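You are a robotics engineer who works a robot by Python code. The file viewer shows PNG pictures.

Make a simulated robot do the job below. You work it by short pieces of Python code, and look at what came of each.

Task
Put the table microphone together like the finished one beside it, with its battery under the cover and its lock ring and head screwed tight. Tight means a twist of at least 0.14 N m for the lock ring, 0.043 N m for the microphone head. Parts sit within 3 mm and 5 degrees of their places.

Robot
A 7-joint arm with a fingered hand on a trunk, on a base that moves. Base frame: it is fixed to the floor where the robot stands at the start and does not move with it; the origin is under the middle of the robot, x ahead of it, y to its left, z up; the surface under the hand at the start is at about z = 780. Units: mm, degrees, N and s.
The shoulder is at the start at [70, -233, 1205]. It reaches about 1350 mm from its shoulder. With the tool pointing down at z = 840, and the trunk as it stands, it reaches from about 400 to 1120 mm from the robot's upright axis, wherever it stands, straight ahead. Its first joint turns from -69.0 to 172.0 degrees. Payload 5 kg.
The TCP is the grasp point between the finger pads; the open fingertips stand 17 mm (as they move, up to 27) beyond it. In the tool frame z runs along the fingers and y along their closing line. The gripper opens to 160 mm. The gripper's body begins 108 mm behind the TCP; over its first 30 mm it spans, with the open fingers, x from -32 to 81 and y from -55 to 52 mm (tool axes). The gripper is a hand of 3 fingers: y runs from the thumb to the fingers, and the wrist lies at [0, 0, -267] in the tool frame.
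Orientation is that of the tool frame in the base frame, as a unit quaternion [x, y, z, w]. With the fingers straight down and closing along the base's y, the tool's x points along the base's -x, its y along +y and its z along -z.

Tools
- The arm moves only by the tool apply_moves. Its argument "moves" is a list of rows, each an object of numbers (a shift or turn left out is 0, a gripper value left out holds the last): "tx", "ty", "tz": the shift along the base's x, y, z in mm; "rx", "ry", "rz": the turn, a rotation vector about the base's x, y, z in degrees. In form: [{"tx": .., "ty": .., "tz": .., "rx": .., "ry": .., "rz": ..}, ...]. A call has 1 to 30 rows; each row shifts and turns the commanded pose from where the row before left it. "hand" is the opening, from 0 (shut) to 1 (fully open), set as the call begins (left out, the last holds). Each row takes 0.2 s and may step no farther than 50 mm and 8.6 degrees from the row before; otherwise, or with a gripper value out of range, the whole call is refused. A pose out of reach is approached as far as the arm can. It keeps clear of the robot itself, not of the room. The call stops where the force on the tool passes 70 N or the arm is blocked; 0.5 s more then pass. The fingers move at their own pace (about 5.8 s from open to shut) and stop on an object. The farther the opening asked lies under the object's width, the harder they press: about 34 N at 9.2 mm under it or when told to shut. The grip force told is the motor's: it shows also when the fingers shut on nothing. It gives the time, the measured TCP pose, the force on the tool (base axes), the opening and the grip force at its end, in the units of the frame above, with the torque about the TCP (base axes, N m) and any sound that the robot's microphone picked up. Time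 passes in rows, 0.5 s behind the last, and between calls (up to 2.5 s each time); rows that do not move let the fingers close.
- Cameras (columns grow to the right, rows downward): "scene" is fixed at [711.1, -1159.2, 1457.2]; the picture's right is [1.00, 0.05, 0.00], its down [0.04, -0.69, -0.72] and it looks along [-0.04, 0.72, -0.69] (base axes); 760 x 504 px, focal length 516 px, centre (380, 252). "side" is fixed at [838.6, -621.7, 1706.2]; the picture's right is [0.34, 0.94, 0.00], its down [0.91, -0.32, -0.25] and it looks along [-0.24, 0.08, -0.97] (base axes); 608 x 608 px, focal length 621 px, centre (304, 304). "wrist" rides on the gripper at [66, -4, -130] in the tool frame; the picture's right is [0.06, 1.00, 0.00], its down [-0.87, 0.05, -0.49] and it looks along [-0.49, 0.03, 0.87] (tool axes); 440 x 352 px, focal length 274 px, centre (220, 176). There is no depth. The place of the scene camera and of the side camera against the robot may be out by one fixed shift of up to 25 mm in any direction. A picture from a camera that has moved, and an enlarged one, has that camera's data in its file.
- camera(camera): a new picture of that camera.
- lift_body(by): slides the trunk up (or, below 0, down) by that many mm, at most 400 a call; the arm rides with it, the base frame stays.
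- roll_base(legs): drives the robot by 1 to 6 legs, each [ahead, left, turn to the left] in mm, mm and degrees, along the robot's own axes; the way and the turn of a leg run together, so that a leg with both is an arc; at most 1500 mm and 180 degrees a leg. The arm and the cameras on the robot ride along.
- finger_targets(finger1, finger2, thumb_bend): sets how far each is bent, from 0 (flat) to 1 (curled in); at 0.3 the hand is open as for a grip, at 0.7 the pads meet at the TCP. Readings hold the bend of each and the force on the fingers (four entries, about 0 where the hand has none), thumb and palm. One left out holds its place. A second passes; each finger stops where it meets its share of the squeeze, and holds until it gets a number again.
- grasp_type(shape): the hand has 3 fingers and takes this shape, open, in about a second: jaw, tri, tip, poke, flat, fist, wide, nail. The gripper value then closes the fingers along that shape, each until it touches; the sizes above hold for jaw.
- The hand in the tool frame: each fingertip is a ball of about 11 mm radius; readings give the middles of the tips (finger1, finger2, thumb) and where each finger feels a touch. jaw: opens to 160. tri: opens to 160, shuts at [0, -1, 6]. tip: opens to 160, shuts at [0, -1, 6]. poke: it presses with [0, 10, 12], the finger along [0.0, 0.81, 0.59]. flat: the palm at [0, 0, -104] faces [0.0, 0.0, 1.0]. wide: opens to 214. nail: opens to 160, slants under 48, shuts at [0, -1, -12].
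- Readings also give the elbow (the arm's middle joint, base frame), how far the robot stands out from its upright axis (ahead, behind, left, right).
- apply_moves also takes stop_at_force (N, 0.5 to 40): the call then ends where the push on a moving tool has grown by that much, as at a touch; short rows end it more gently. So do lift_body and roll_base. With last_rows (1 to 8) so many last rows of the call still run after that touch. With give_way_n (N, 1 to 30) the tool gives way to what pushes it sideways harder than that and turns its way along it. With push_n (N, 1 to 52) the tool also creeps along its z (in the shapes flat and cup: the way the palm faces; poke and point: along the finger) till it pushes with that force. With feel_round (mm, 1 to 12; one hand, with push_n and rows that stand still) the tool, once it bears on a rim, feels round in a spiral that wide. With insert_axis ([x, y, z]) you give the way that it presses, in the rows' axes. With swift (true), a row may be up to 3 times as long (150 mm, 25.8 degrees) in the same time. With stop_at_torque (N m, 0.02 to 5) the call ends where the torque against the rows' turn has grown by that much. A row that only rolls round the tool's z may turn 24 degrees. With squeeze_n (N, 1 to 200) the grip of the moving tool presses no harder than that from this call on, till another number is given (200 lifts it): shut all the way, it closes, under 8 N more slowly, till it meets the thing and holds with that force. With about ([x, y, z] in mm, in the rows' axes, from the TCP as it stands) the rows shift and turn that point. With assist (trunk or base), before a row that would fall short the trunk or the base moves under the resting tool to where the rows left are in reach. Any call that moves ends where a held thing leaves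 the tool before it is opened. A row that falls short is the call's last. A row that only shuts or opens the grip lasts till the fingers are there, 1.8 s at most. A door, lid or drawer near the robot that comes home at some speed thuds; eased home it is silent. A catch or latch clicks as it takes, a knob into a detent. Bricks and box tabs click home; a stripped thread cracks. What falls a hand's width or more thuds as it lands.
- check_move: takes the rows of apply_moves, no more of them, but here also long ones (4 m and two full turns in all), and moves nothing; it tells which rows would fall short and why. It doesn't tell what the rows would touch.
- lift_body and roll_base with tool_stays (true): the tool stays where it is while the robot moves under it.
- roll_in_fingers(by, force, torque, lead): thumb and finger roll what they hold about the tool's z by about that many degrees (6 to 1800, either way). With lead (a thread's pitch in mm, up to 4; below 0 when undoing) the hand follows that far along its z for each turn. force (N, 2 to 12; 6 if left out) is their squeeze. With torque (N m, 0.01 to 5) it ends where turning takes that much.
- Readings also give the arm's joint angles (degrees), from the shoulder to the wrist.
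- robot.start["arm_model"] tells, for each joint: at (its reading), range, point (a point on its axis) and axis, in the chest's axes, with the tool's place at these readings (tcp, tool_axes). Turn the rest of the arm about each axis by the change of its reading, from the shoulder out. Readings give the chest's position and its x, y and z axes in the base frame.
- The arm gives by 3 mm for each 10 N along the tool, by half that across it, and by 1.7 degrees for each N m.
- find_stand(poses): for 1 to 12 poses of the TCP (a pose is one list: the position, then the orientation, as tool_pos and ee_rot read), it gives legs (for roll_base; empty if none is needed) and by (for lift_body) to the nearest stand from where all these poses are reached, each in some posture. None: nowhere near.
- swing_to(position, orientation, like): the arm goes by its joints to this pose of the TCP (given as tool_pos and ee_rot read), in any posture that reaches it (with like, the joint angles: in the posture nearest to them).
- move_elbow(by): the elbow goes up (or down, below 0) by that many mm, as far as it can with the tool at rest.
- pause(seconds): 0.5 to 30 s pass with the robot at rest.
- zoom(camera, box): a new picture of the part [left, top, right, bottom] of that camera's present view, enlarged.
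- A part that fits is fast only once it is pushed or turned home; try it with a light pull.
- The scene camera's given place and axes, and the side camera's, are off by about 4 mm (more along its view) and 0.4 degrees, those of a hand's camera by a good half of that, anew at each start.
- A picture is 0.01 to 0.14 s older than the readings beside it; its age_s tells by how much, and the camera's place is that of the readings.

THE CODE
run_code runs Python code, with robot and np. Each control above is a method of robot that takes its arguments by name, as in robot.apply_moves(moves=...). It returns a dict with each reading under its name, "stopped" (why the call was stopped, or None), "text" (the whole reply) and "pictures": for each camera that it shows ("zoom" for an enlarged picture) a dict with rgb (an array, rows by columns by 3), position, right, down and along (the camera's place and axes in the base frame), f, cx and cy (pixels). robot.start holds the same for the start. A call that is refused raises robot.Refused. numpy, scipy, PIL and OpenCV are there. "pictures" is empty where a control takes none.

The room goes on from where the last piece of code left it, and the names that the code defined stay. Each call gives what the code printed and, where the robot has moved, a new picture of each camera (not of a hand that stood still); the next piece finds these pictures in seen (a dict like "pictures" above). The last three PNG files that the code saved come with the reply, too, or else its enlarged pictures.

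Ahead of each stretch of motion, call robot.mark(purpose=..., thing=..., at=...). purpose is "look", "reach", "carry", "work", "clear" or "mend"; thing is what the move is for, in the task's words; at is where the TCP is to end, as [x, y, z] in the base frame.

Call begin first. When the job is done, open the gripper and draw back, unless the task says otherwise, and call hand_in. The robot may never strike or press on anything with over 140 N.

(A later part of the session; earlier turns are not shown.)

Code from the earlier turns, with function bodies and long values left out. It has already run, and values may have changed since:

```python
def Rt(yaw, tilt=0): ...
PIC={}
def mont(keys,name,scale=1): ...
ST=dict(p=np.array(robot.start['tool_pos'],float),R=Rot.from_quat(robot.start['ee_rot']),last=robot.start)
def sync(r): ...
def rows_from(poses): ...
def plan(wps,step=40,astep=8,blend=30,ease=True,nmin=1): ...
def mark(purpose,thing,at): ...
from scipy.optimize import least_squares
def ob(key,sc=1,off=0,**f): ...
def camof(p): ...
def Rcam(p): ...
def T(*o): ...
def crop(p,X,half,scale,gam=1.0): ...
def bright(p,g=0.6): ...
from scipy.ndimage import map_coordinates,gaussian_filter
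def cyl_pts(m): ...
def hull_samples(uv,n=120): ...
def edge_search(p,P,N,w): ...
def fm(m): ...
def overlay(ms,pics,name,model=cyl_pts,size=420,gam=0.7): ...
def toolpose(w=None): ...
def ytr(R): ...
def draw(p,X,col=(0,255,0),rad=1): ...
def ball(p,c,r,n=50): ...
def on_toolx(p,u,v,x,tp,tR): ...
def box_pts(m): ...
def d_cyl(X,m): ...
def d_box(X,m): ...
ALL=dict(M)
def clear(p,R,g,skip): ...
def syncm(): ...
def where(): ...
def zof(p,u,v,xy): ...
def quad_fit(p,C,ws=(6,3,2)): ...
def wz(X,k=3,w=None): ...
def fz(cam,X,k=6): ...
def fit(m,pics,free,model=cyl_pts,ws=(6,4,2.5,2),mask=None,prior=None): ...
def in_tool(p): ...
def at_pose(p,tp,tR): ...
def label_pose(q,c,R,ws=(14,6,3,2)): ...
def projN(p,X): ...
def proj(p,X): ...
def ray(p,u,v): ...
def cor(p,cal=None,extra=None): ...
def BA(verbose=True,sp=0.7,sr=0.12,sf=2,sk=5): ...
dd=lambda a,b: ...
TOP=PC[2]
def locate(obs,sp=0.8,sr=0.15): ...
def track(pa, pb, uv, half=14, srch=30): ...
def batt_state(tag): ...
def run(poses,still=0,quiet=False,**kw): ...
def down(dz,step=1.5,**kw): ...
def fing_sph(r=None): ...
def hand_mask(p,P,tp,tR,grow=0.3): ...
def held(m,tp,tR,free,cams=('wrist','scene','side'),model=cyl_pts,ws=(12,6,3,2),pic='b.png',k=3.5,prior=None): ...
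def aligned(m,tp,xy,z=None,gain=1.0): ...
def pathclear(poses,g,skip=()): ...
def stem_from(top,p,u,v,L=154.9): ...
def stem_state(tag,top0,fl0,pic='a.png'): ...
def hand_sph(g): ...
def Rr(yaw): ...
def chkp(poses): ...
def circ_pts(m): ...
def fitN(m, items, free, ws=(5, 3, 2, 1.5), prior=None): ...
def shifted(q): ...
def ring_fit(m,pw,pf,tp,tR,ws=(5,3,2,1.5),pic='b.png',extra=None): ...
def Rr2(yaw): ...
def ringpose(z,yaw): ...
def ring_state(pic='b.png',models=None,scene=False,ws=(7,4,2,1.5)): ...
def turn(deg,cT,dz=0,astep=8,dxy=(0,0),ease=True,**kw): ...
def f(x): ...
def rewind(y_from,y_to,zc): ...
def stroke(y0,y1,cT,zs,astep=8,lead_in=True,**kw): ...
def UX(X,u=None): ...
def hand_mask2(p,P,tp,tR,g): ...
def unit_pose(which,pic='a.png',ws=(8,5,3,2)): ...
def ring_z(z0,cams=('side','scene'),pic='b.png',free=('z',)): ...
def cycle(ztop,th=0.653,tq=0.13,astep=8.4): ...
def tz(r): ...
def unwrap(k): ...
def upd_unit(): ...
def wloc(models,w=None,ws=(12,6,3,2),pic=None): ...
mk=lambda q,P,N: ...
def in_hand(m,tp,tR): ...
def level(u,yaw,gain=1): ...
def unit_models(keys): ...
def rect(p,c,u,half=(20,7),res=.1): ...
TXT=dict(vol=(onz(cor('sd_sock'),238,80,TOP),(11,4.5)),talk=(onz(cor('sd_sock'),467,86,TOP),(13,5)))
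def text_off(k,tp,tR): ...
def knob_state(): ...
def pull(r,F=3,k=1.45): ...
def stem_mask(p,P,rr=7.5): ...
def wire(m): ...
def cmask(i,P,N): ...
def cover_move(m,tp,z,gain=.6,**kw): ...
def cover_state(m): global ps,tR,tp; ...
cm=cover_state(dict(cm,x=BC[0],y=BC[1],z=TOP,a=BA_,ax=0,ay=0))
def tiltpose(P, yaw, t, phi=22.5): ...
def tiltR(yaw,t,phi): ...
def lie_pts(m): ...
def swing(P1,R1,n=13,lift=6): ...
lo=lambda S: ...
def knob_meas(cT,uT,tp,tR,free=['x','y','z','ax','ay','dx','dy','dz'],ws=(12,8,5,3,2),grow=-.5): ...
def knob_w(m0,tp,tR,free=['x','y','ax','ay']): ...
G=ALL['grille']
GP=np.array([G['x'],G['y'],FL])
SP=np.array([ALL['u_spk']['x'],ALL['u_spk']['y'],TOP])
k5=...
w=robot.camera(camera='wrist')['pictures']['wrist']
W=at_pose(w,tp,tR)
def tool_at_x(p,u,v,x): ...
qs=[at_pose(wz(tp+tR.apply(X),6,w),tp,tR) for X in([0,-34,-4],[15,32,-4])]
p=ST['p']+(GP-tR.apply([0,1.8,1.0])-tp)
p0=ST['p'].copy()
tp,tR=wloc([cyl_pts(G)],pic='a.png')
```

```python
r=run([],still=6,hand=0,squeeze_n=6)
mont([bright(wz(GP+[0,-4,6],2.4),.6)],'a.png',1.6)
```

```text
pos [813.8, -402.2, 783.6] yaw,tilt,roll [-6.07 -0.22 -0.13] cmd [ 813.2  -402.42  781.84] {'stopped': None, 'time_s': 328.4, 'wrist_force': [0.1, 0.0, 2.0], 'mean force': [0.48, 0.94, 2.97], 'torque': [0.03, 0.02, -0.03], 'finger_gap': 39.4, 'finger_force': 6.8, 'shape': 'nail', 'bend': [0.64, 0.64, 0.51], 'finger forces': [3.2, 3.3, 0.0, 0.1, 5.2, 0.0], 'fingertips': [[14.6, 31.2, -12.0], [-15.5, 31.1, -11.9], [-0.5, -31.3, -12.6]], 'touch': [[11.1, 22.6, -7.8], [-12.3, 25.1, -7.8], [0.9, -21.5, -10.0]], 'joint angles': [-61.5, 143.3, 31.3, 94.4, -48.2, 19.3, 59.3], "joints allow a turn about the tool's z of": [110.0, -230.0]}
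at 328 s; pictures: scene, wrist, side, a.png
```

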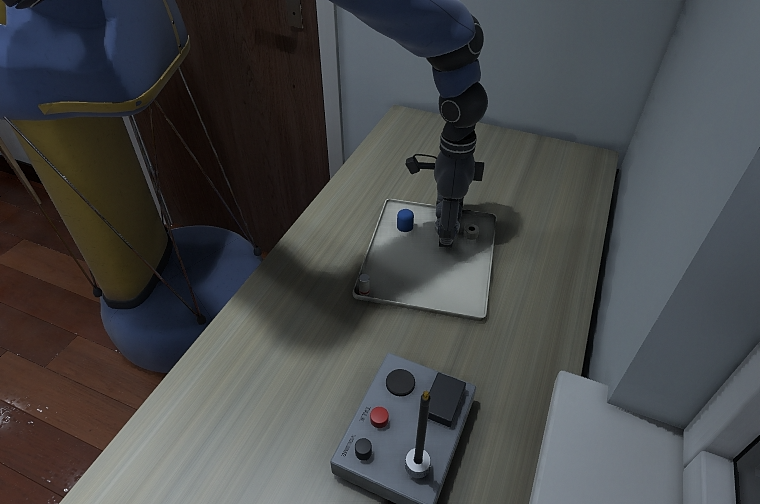

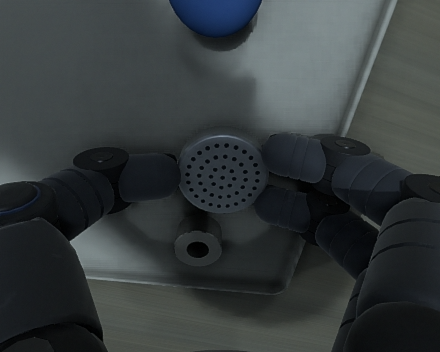

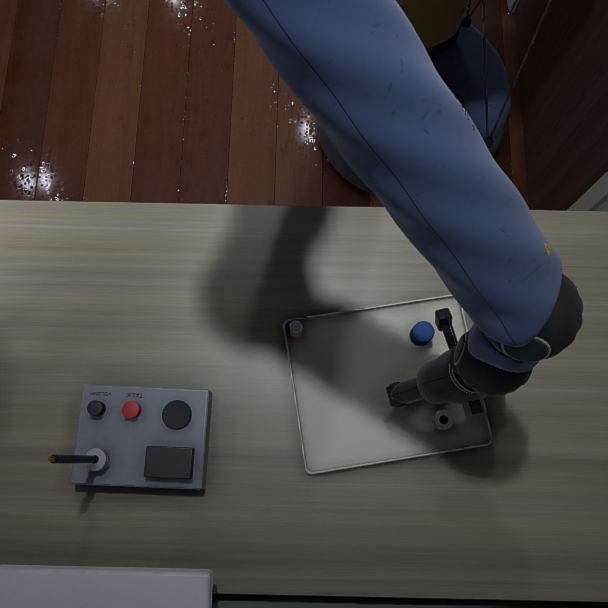

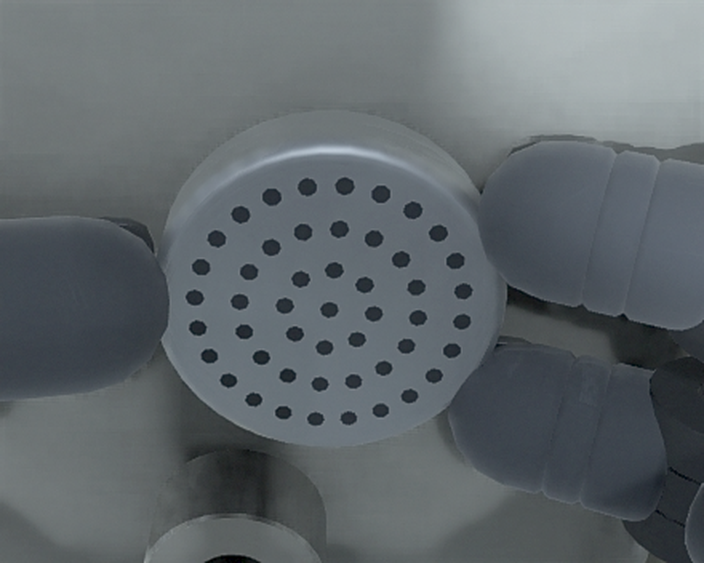

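```python
mark('carry','speaker grille',SP+[0,0,8])
r=run([(ST['p']+[0,0,d],ST['R']) for d in(1.5,4,8)],still=2)
mont([bright(wz(GP+[0,-4,12],2.4),.6)],'a.png',1.6)
```

```text
pos [812.8, -401.8, 790.1] yaw,tilt,roll [-6.07 -0.22 -0.13] cmd [ 813.2  -402.42  789.84] {'stopped': None, 'time_s': 329.5, 'wrist_force': [-0.4, -1.1, -0.3], 'mean force': [-1.23, -0.19, -0.04], 'torque': [-0.01, -0.03, -0.02], 'finger_gap': 39.3, 'finger_force': 6.1, 'shape': 'nail', 'bend': [0.64, 0.64, 0.51], 'finger forces': [2.6, 2.3, 0.1, 0.2, 4.6, 0.0], 'fingertips': [[14.6, 31.2, -12.0], [-15.5, 31.1, -11.9], [-0.5, -31.3, -12.6]], 'touch': [[11.4, 22.4, -10.1], [-10.4, 24.2, -10.6], [0.7, -21.7, -8.9]], 'joint angles': [-60.9, 143.3, 31.3, 94.7, -48.5, 19.6, 59.3], "joints allow a turn about the tool's z of": [110.0, -230.0]}
at 330 s; pictures: scene, wrist, side, a.png
```

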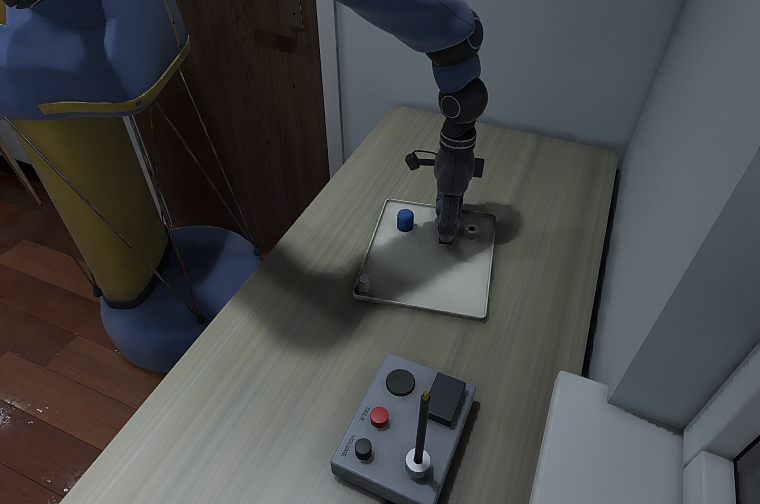

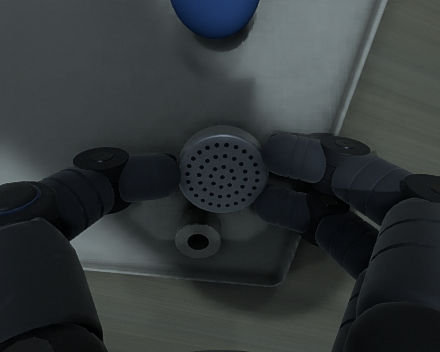

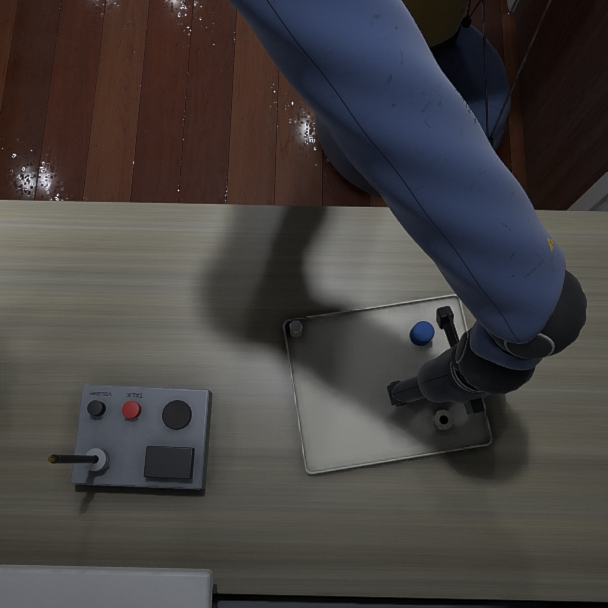

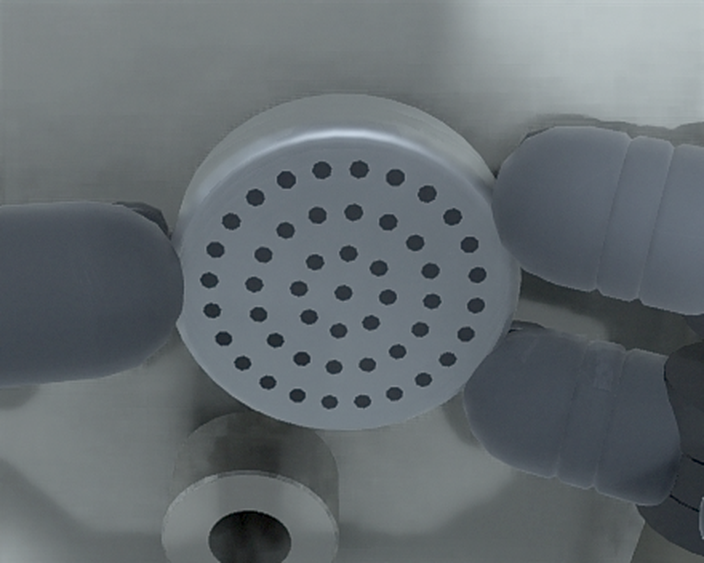

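```python
from scipy import ndimage as ndi
def gframe(m):
    a=np.array([np.tan(np.radians(m.get('ax',0))),np.tan(np.radians(m.get('ay',0))),1.]);a/=np.linalg.norm(a);e1=np.cross([0,1,0],a);e1/=np.linalg.norm(e1)
    return np.array([m['x'],m['y'],m['z']])+a*m['h'],e1,np.cross(a,e1),a
def dots(q,m):
    g=q['rgb'].astype(float).mean(2);c,e1,e2,a=gframe(m);s=np.linalg.norm(proj(q,c+e2)-np.array(proj(q,c)))
    bg=ndi.grey_closing(gaussian_filter(g,.7),size=int(5*s));d=1-gaussian_filter(g,.6)/bg;L,n=ndi.label(d>.33);o=[]
    for i in range(1,n+1):
        A=(L==i).sum()/s/s
        if 2<A<7:
            mk=ndi.binary_dilation(L==i,iterations=2);v,u=ndi.center_of_mass(np.clip(d-.1,0,.4)*mk);O,D=ray(q,u+.5,v+.5);X=O+D*((c-O)@a)/(D@a)-c
            if np.linalg.norm(X)<23: o.append([u+.5,v+.5,X@e1,X@e2])
    return np.array(o)
w=robot.camera(camera='wrist')['pictures']['wrist'];tp,tR=toolpose(w);c=tp+tR.apply([0,1.2,.6]);gm=dict(G,x=c[0],y=c[1],z=c[2],ax=0,ay=0)
q=at_pose(wz(c+[0,0,6],2.8,w),tp,tR);D=dots(q,gm);cc=D[:,2:].mean(0);rr=np.linalg.norm(D[:,2:]-cc,axis=1);print(len(D),cc,np.sort(rr).round(1))
an=np.degrees(np.arctan2(*(D[:,2:]-cc).T[::-1]))
for lo,hi in((4,9),(10,15),(16,22)): print(np.sort(an[(rr>lo)&(rr<hi)]).round())
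print([k for k in PIC])
gm=held(gm,tp,tR,['x','y','z'],cams=('wrist',),ws=(5,3,2),k=2.8);print(in_hand(gm,tp,tR))
```

```text
49 [-0.17  0.6 ] [ 0.   6.   6.   6.   6.   6.   6.   6.   6.  12.  12.  12.  12.  12.  12.  12.1 12.1 12.1 12.1 12.1 12.1 12.1 12.1 12.1 12.1 18.1 18.1 18.1 18.1 18.1 18.1
 18.1 18.1 18.1 18.1 18.1 18.1 18.1 18.1 18.1 18.1 18.1 18.1 18.1 18.1 18.1 18.1 18.1 18.1]
[-144.  -99.  -54.   -9.   36.   81.  126.  171.]
[-166. -144. -121.  -99.  -76.  -54.  -31.   -9.   14.   36.   59.   81.  104.  126.  149.  171.]
[-174. -159. -144. -129. -114.  -99.  -84.  -69.  -54.  -39.  -24.   -9.    6.   21.   36.   51.   66.   81.   96.  111.  126.  141.  156.  171.]
['sc_a', 'sc_b', 'sc_c', 'sd_sock', 'sd_pock', 'sc_sock', 'sc_pock', 'sd_a', 'sd_b', 'sd_c', 'w0_sock', 'w0_pock', 'w0_batt', 'fin1', 'fin2', 'w1_sock', 'w1_pock', 'sd_d', 'sd_e', 'sc_e', 'w2_batt', 'w2_knob', 'w2_red', 'w2_head', 'w2_pock', 'w2_tips', 'sc2_tips', 'w3', 'sd_k', 'sc_k', 'w3_batt', 'w4_batt', 'w4_ring', 'w4_gr', 'w5', 'w6_b', 'w6_s', 's6', 'w7_b', 'w7_s', 's7', 'w7_e', 'w8_b', 'w8_s', 'w8_e', 'w8_c', 'w9_b', 'w9_s', 'w9_e', 'w9_c', 's10', 's11', 'w12', 's12', 'w13', 's13', 'w14', 's14', 'side15', 'scene15', 'hs', 'hd', 'side16', 'scene16', 'side17', 'scene17', 's17b', 'side18', 'scene18', 'w19', 'side19', 'scene19', 'w20', 'side20', 'scene20', 'w21', 'side21', 'scene21', 'w22', 'side22', 'scene22', 'w23', 'side23', 'fin3', 'fin4', 'k0', 'k1', 'k2', 'k3', 'sdK', 'scK']
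held {'x': 812.72, 'y': -400.31, 'z': 789.14, 'r': 23.85, 'h': 11.1, 'f': 2, 'inl': 0.62, 'med': 0.03, 'ax': 0, 'ay': 0}
(array([ 0.96,  1.76, -0.61]), array([-0., -0., -1.]))
at 330 s; pictures: b.png
```

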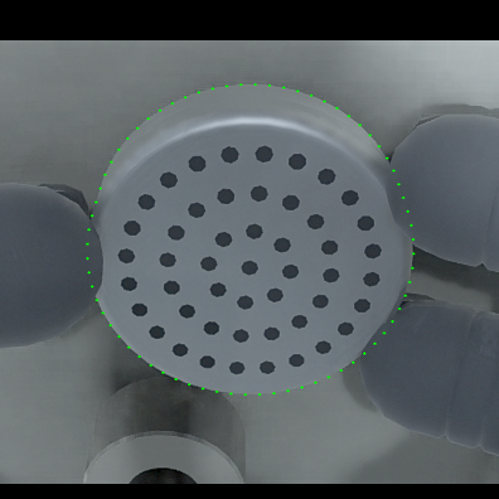

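```python
def grille_meas(gT,tp,tR,show_=True):
    c=tp+tR.apply(gT);m=dict(G,x=c[0],y=c[1],z=c[2],ax=0,ay=0);q=at_pose(wz(c+[0,0,6],2.6),tp,tR);D=dots(q,m)
    P=D[:,2:];cc=P[np.linalg.norm(P-P.mean(0),axis=1).argmin()];P=P-cc;ring=np.round(np.linalg.norm(P,axis=1)/6);an=np.arctan2(P[:,1],P[:,0])
    ph=np.angle(np.exp(8j*an[ring==1]).mean())/8;st=2*np.pi/8/np.maximum(ring,1);an=np.round((an-ph)/st)*st
    def res(x):
        c,e1,e2,a=gframe(dict(m,x=x[0],y=x[1],z=x[2],ax=x[3],ay=x[4]));X=c+6*ring[:,None]*(np.outer(np.cos(an+x[5]),e1)+np.outer(np.sin(an+x[5]),e2));return (projN(q,X)-D[:,:2]).ravel()
    s=least_squares(res,[*c,0,0,ph],loss='soft_l1',f_scale=.3);m.update(zip(['x','y','z','ax','ay','ph'],map(float,s.x)));m['med']=float(np.median(abs(s.fun)));m['n']=len(D)
    if show_: print(fm(m));overlay(m,[q,cor(fz('scene',c,10))],'b.png',size=600,gam=.6)
    return m
gm=grille_meas(np.array([.5,1.8,0]),tp,tR);gT,gU=in_hand(gm,tp,tR);print(gT,np.degrees(gU[:2]))
ALL.pop('grille',None)
_hs=hand_sph
def nail_sph(g):
    S=[]
    def seg(a,b,n=5):
        for t in np.linspace(0,1,n): S.append(np.array(a)*(1-t)+np.array(b)*t)
    for x in(-15,15):
        a=[x,g/2+11,-12,11.5];b=[x,g/2+36,-18,13];c=[x,68+g/4,-58,15];d=[x,40,-105,14];seg(a,b);seg(b,c);seg(c,d)
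    a=[0,-g/2-11.6,-12.6,12];b=[0,-g/2-35,-21,15];c=[0,-68-g/4,-60,17];d=[0,-40,-105,16];seg(a,b);seg(b,c);seg(c,d)
    return np.vstack([S,_hs(g)[45:]])
hand_sph=nail_sph
for y in(-4,0,4,8,12,16): print(y,[clear(SP-Rt(y).apply(gT),Rt(y),g,[k for k in ALL if k!=kk]) for g in(40,48) for kk in('u_red','u_batt','u_stem')])
```

```text
{'x': 813.15, 'y': -400.33, 'z': 788.48, 'r': 23.85, 'h': 11.1, 'f': 2, 'inl': 0.9, 'med': 0.02, 'ax': -0.04, 'ay': -0.16, 'ph': -0.15, 'n': 49}
[0.53 1.79 0.05] [-0.01 -0.36]
-4 [(-2, 'u_red'), (17, 'u_batt'), (24, 'u_stem'), (-2, 'u_red'), (18, 'u_batt'), (23, 'u_stem')]
0 [(2, 'u_red'), (14, 'u_batt'), (21, 'u_stem'), (2, 'u_red'), (14, 'u_batt'), (19, 'u_stem')]
4 [(5, 'u_red'), (10, 'u_batt'), (19, 'u_stem'), (5, 'u_red'), (11, 'u_batt'), (17, 'u_stem')]
8 [(9, 'u_red'), (7, 'u_batt'), (17, 'u_stem'), (9, 'u_red'), (7, 'u_batt'), (15, 'u_stem')]
12 [(12, 'u_red'), (3, 'u_batt'), (17, 'u_stem'), (13, 'u_red'), (3, 'u_batt'), (15, 'u_stem')]
16 [(16, 'u_red'), (-1, 'u_batt'), (18, 'u_stem'), (16, 'u_red'), (-1, 'u_batt'), (16, 'u_stem')]
at 330 s; pictures: b.png
```

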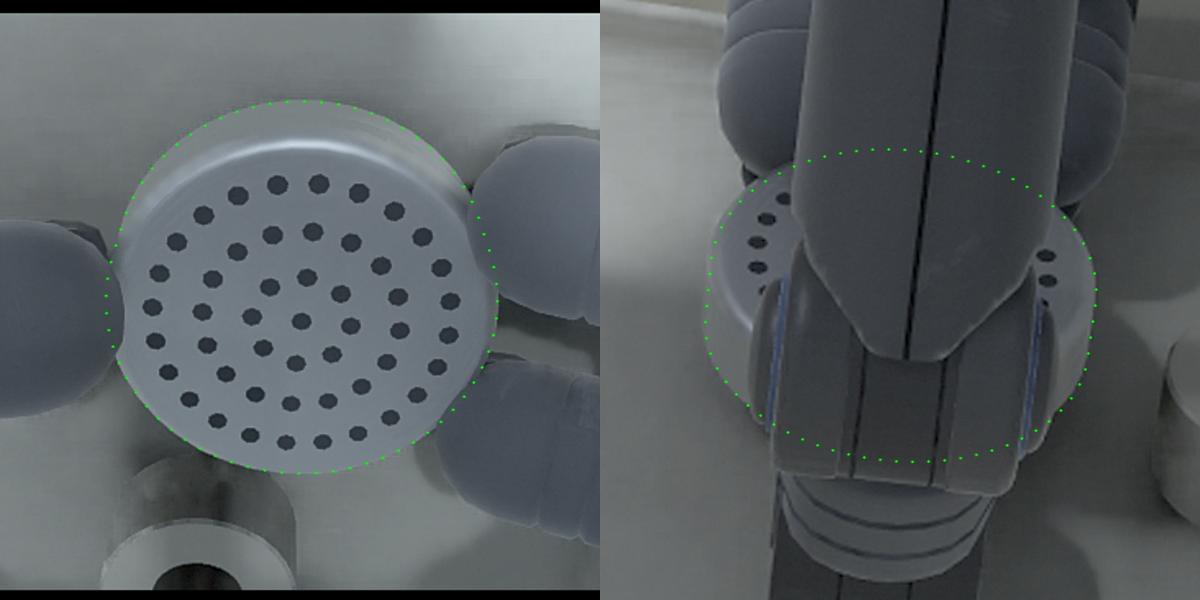

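```python
unit_pose([('scene','spk'),('side','spk'),('scene','red'),('side','red'),('side','ringtop'),('scene','ringtop')],pic='c.png');upd_unit()
SP=np.array([ALL['u_spk']['x'],ALL['u_spk']['y'],TOP]);print(SP)
Rp=Rt(7);pp=SP+[0,0,11]-Rp.apply(gT)
poses=plan([(ST['p']+[-2,-8,22],None),(np.array([745,-660,846.]),Rt(3)),(pp+[0,4,18],Rp),(pp,Rp)],step=28,blend=14);print(len(poses),pathclear(poses,40),chkp(poses))
r=run(poses)
kv=dict(k5,ax=0,ay=0);cvm=dict(cm,z=TOP+.3,ax=0,ay=0)
def gstate():
    global tp,tR
    tp,tR=wloc(unit_models(['red'])+[cyl_pts(kv),box_pts(cvm)],pic='a.png');m=grille_meas(gT,tp,tR)
    print('off',np.array([m['x'],m['y'],m['z']])-SP,in_hand(m,tp,tR)[0],[text_off(k,tp,tR) for k in TXT]);return m
gm=gstate()
```

```text
unit {'ux': -2.56, 'uy': -0.81, 'ua': -1.01, 'med': 0.25}
[ 730.48 -769.83  816.56]
17 [(16, 'rim1'), (26, 'holder'), (27, 'holder'), (29, 'blue'), (36, 'blue'), (45, 'tray'), (47, 'rim3'), (46, 'rim3'), (54, 'rim3'), (51, 'unit'), (39, 'unit'), (33, 'u_spk'), (26, 'u_spk'), (24, 'u_spk'), (24, 'u_batt'), (15, 'u_batt'), (10, 'u_spk')] every row is in reach
pos [732.1, -771.2, 828.5] yaw,tilt,roll [ 7.   -0.02 -0.34] cmd [ 731.23 -771.54  827.62] {'stopped': None, 'time_s': 333.4, 'wrist_force': [1.4, 0.6, 0.6], 'torque': [-0.01, -0.03, 0.01], 'finger_gap': 39.3, 'finger_force': 5.8, 'shape': 'nail', 'bend': [0.64, 0.64, 0.51], 'finger forces': [2.4, 2.2, 0.0, 0.0, 4.4, 0.0], 'fingertips': [[14.6, 31.2, -12.0], [-15.5, 31.1, -11.9], [-0.5, -31.3, -12.6]], 'touch': [[11.1, 23.0, -10.5], [-10.5, 23.6, -10.7], [0.8, -21.3, -9.8]], 'joint angles': [-48.1, 127.4, 9.1, 80.9, -48.1, 29.5, 15.2], "joints allow a turn about the tool's z of": [170.0, -210.0]}
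wloc [-0.74 -0.32 -1.29  0.    0.03  0.12] med 0.25 n [60, 39, 42] -> [ 732.12 -771.68  827.47] [ 7.23  0.09 -0.39]
{'x': 731.36, 'y': -769.99, 'z': 827.42, 'r': 23.85, 'h': 11.1, 'f': 2, 'inl': 0.9, 'med': 0.02, 'ax': -0.07, 'ay': 0.06, 'ph': 0.08, 'n': 49}
off [ 0.88 -0.16 10.85] [0.54 1.77 0.04] [(array([ 2.34, -0.87]), 0.11), (array([0.29, 0.21]), 0.99)]
at 333 s; pictures: scene, wrist, side, c.png, a.png, b.png
```

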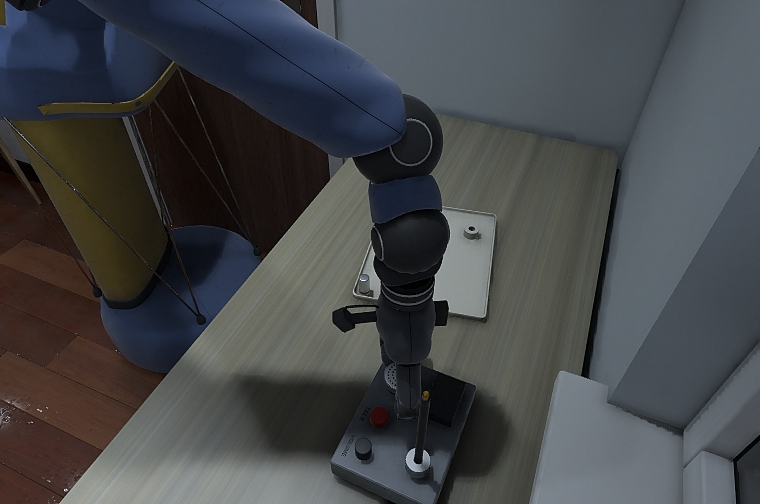

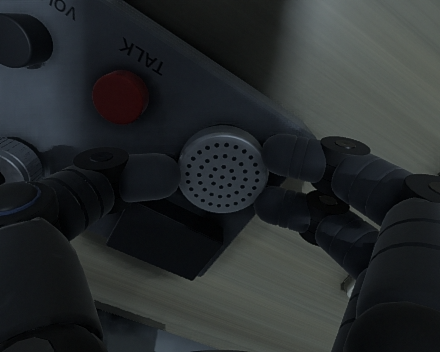

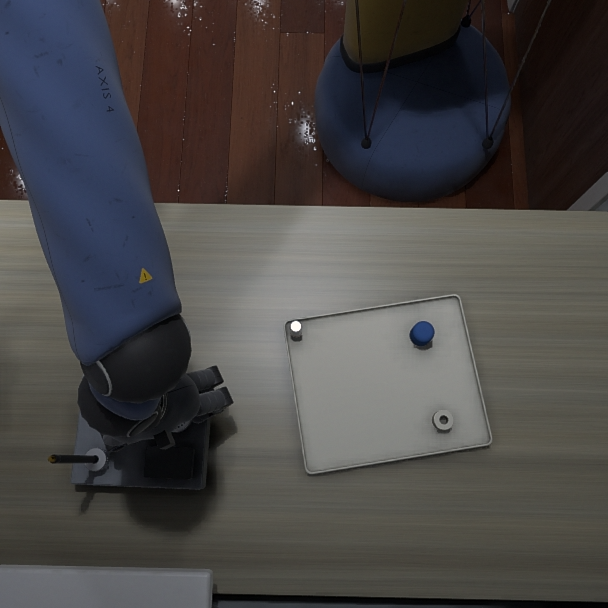

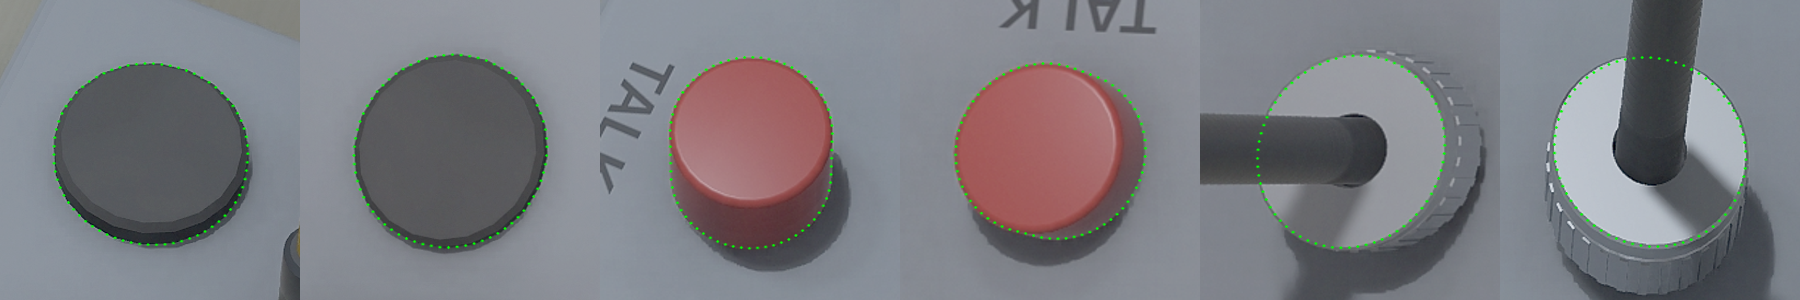

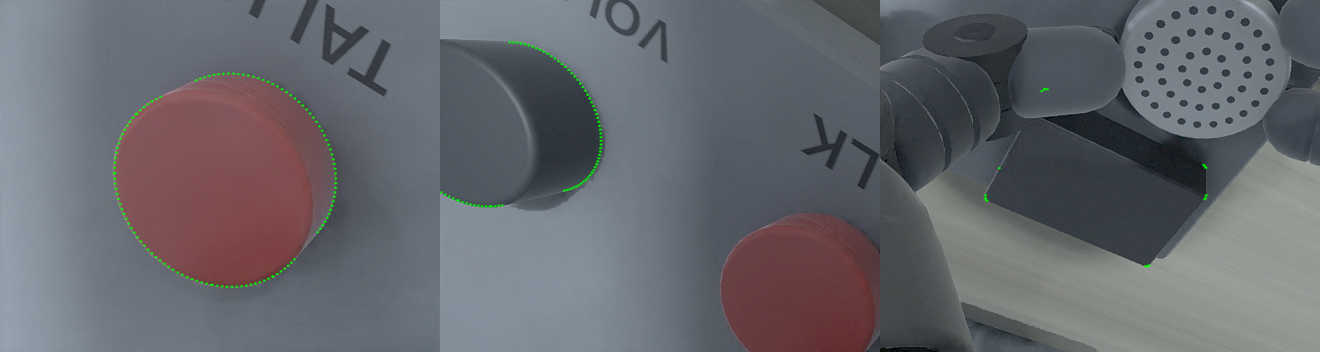

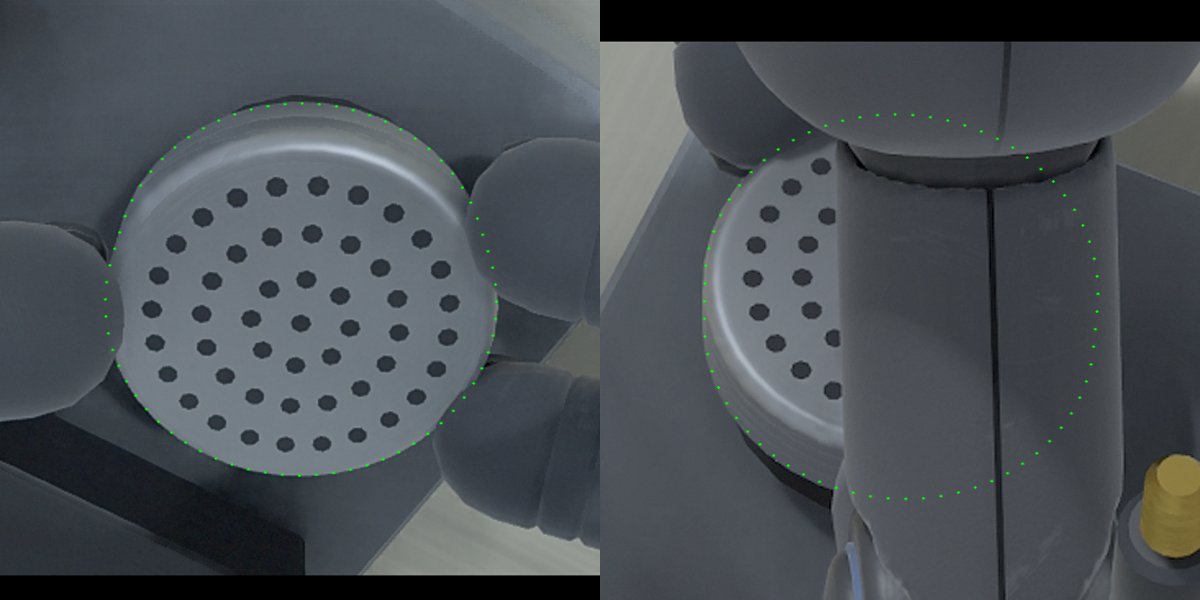

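```python
p0=ST['p'].copy();R=ST['R'];d=np.array([-.6,.25,0])
r=run([(p0+d*.7-[0,0,2],R),(p0+d-[0,0,3.5],R),(p0+d-[0,0,4.3],R)],quiet=True)
gm=gstate();off=np.array([gm['x'],gm['y']])-SP[:2]-[.3,.1];print(off)
```

```text
wloc [-0.86 -1.33 -0.58 -0.13 -0.01  0.12] med 0.26 n [60, 34, 43] -> [ 731.88 -771.07  823.18] [ 7.25  0.11 -0.45]
{'x': 731.12, 'y': -769.39, 'z': 823.15, 'r': 23.85, 'h': 11.1, 'f': 2, 'inl': 0.9, 'med': 0.02, 'ax': -0.11, 'ay': 0.12, 'ph': 0.08, 'n': 49}
off [0.64 0.44 6.59] [0.54 1.76 0.01] [(array([ 2.34, -0.87]), 0.11), (array([0.26, 0.12]), 0.99)]
[0.34 0.34]
at 334 s; pictures: scene, wrist, side, a.png, b.png
```

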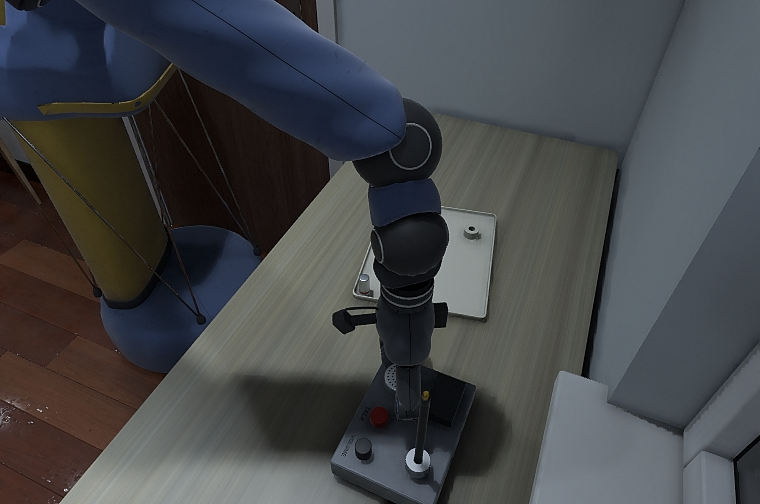

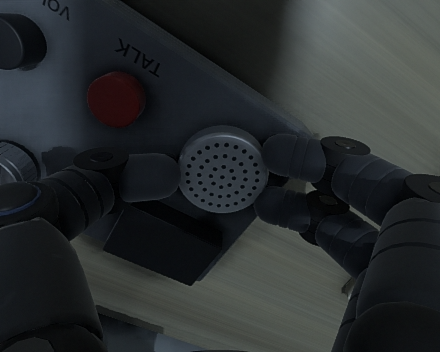

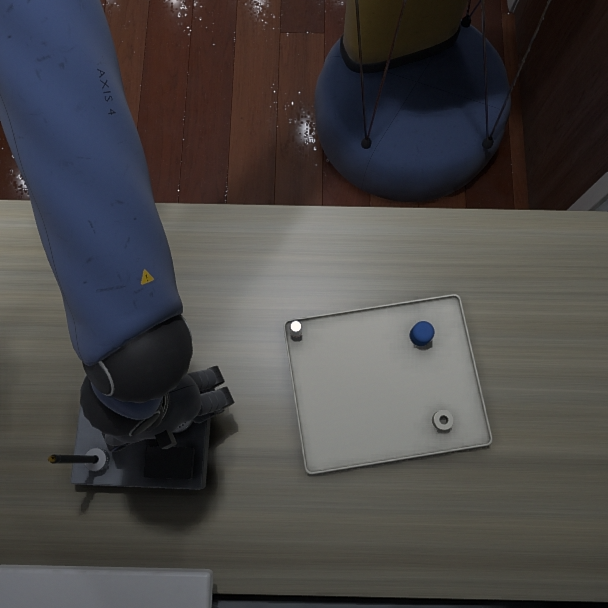

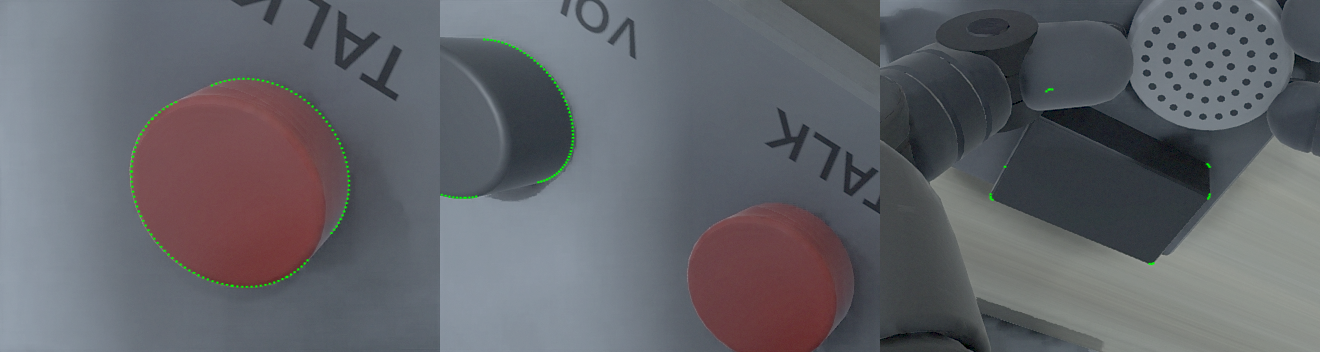

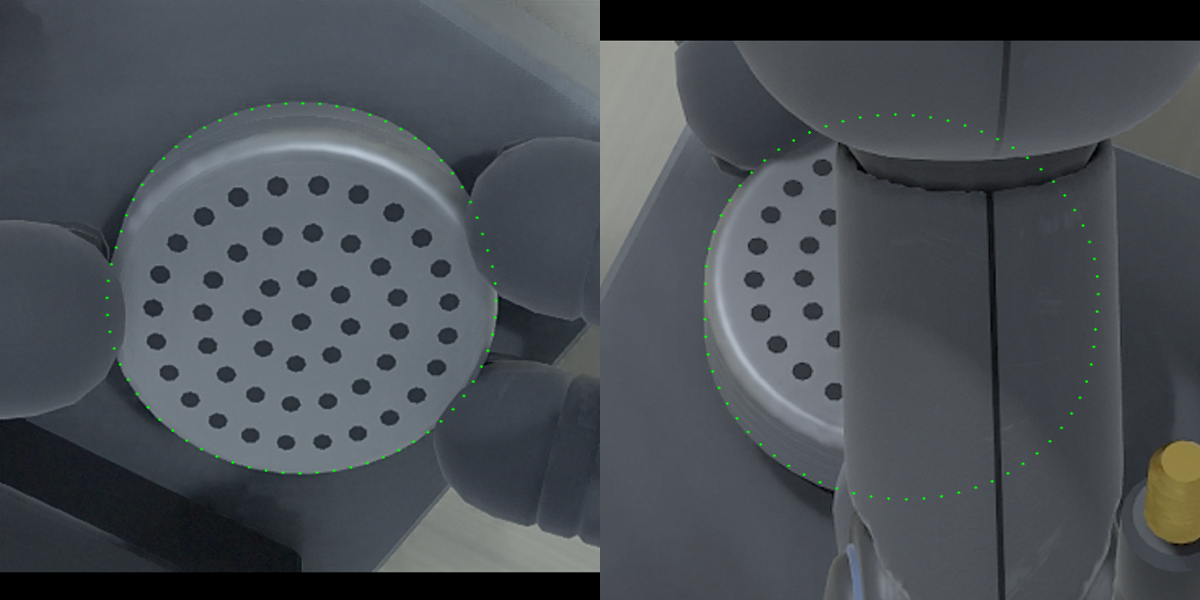

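```python
p0=ST['p']+[-.35,-.35,0];R=ST['R']
mark('work','speaker grille',tp-[0,0,6.6])
r=run([(p0-[0,0,d],R) for d in np.arange(1,19,1.5)],stop_at_force=15,squeeze_n=16)
gm=gstate()
```

```text
pos [732.4, -770.9, 818.5] yaw,tilt,roll [ 7.   -0.03 -0.46] cmd [ 730.28 -771.64  818.5 ] {'stopped': "stopped in row 11: the force on the tool changed by as much as was asked; the commanded pose now lies on the row's line, as far along as the tool got", 'time_s': 336.9, 'wrist_force': [-0.3, 1.1, 3.8], 'torque': [-0.05, -0.01, -0.03], 'finger_gap': 38.0, 'finger_force': 16.7, 'shape': 'nail', 'bend': [0.65, 0.65, 0.51], 'finger forces': [7.5, 7.5, 0.0, 0.0, 14.5, 0.1], 'fingertips': [[15.1, 30.3, -11.4], [-15.1, 29.6, -12.7], [0.3, -30.2, -14.3]], 'touch': [[10.3, 24.9, -9.2], [-10.8, 24.2, -9.1], [0.6, -20.2, -6.3]], 'joint angles': [-49.1, 127.2, 9.4, 80.8, -47.4, 29.0, 15.4], "joints allow a turn about the tool's z of": [170.0, -210.0], 'heard': 'snap', 'stopped in row 11': "the force on the tool changed by as much as was asked; the commanded pose now lies on the row's line, as far along as the tool got"}
wloc [-1.05 -1.41 -1.01 -0.16  0.01  0.13] med 0.23 n [60, 31, 44] -> [ 731.49 -772.02  817.33] [ 7.22  0.15 -0.64]
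{'x': 730.43, 'y': -769.65, 'z': 816.76, 'r': 23.85, 'h': 11.1, 'f': 2, 'inl': 0.9, 'med': 0.02, 'ax': -0.01, 'ay': 0.11, 'ph': 0.07, 'n': 49}
off [-0.05  0.18  0.19] [0.75 2.49 0.55] [(array([ 2.31, -0.97]), 0.11), (array([0.26, 0.12]), 0.99)]
at 337 s; pictures: scene, wrist, side, a.png, b.png
```

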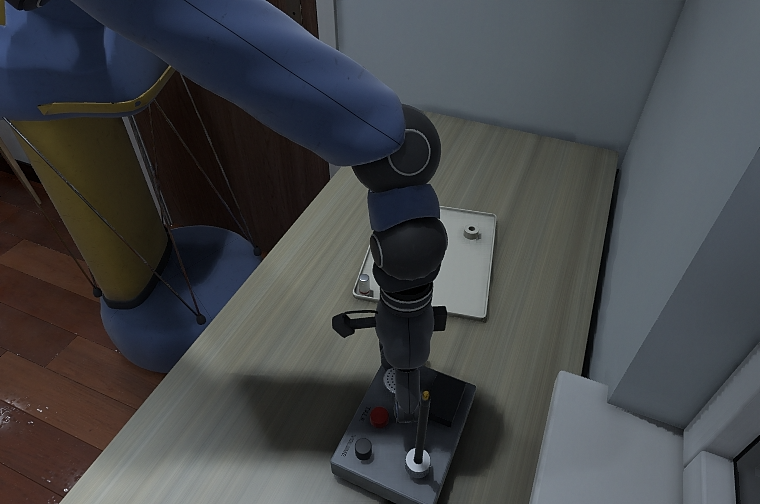

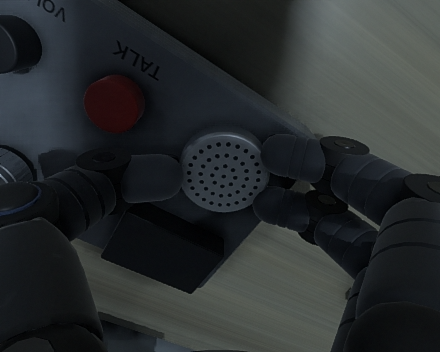

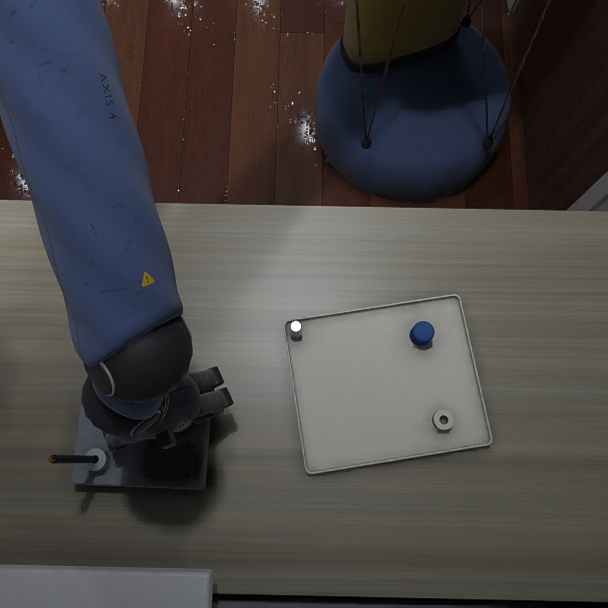

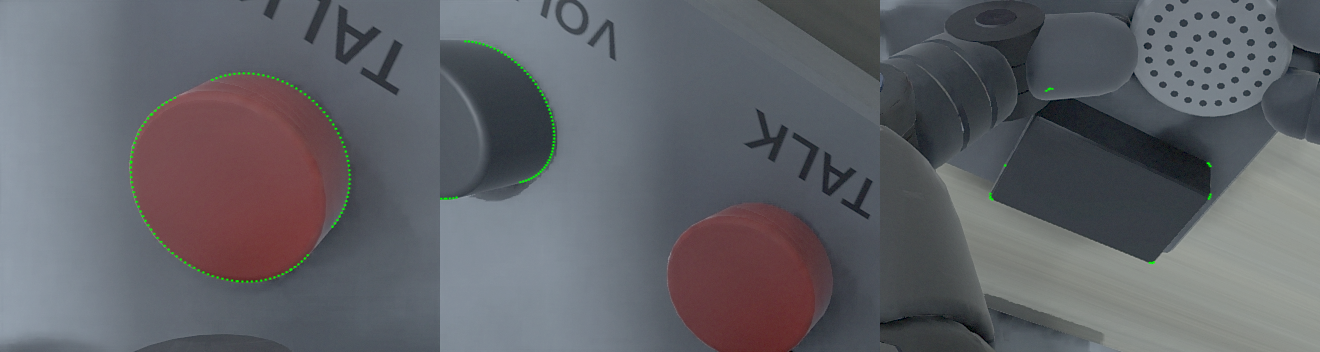

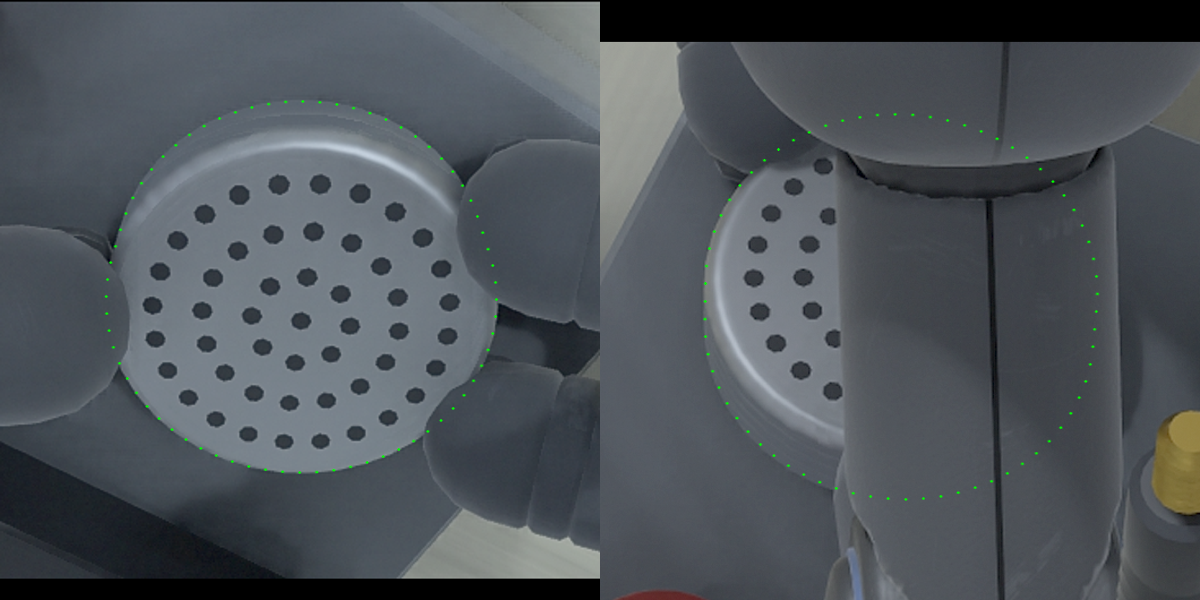

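```python
r=run([(ST['p']+[0,0,d],ST['R']) for d in(1.2,2.4,3.4)],still=2)
gm=gstate()
```

```text
pos [731.2, -771.3, 819.9] yaw,tilt,roll [ 7.11 -0.01 -0.23] cmd [ 730.28 -771.64  821.9 ] {'stopped': None, 'time_s': 337.9, 'wrist_force': [1.7, 1.0, -2.1], 'mean force': [0.94, 1.46, -1.8], 'torque': [0.0, -0.02, 0.03], 'finger_gap': 36.6, 'finger_force': 16.1, 'shape': 'nail', 'bend': [0.65, 0.65, 0.51], 'finger forces': [6.0, 6.1, 0.1, 0.0, 11.3, 0.0], 'fingertips': [[15.4, 30.0, -11.7], [-13.9, 28.6, -11.2], [-0.1, -29.7, -12.1]], 'touch': [[11.6, 23.0, -7.3], [-10.9, 22.9, -8.0], [1.3, -20.7, -4.6]], 'joint angles': [-48.8, 127.2, 9.3, 80.9, -47.5, 29.1, 15.3], "joints allow a turn about the tool's z of": [170.0, -210.0]}
wloc [-0.86 -0.07 -1.01 -0.09 -0.1   0.17] med 0.28 n [60, 31, 42] -> [ 731.44 -771.74  819.09] [ 7.24  0.17 -0.35]
{'x': 730.48, 'y': -769.7, 'z': 816.78, 'r': 23.85, 'h': 11.1, 'f': 2, 'inl': 0.9, 'med': 0.02, 'ax': -0.03, 'ay': 0.09, 'ph': 0.07, 'n': 49}
off [-0.    0.13  0.22] [0.71 2.16 2.29] [(array([ 2.34, -0.87]), 0.11), (array([0.26, 0.12]), 0.99)]
at 338 s; pictures: scene, wrist, side, a.png, b.png
```

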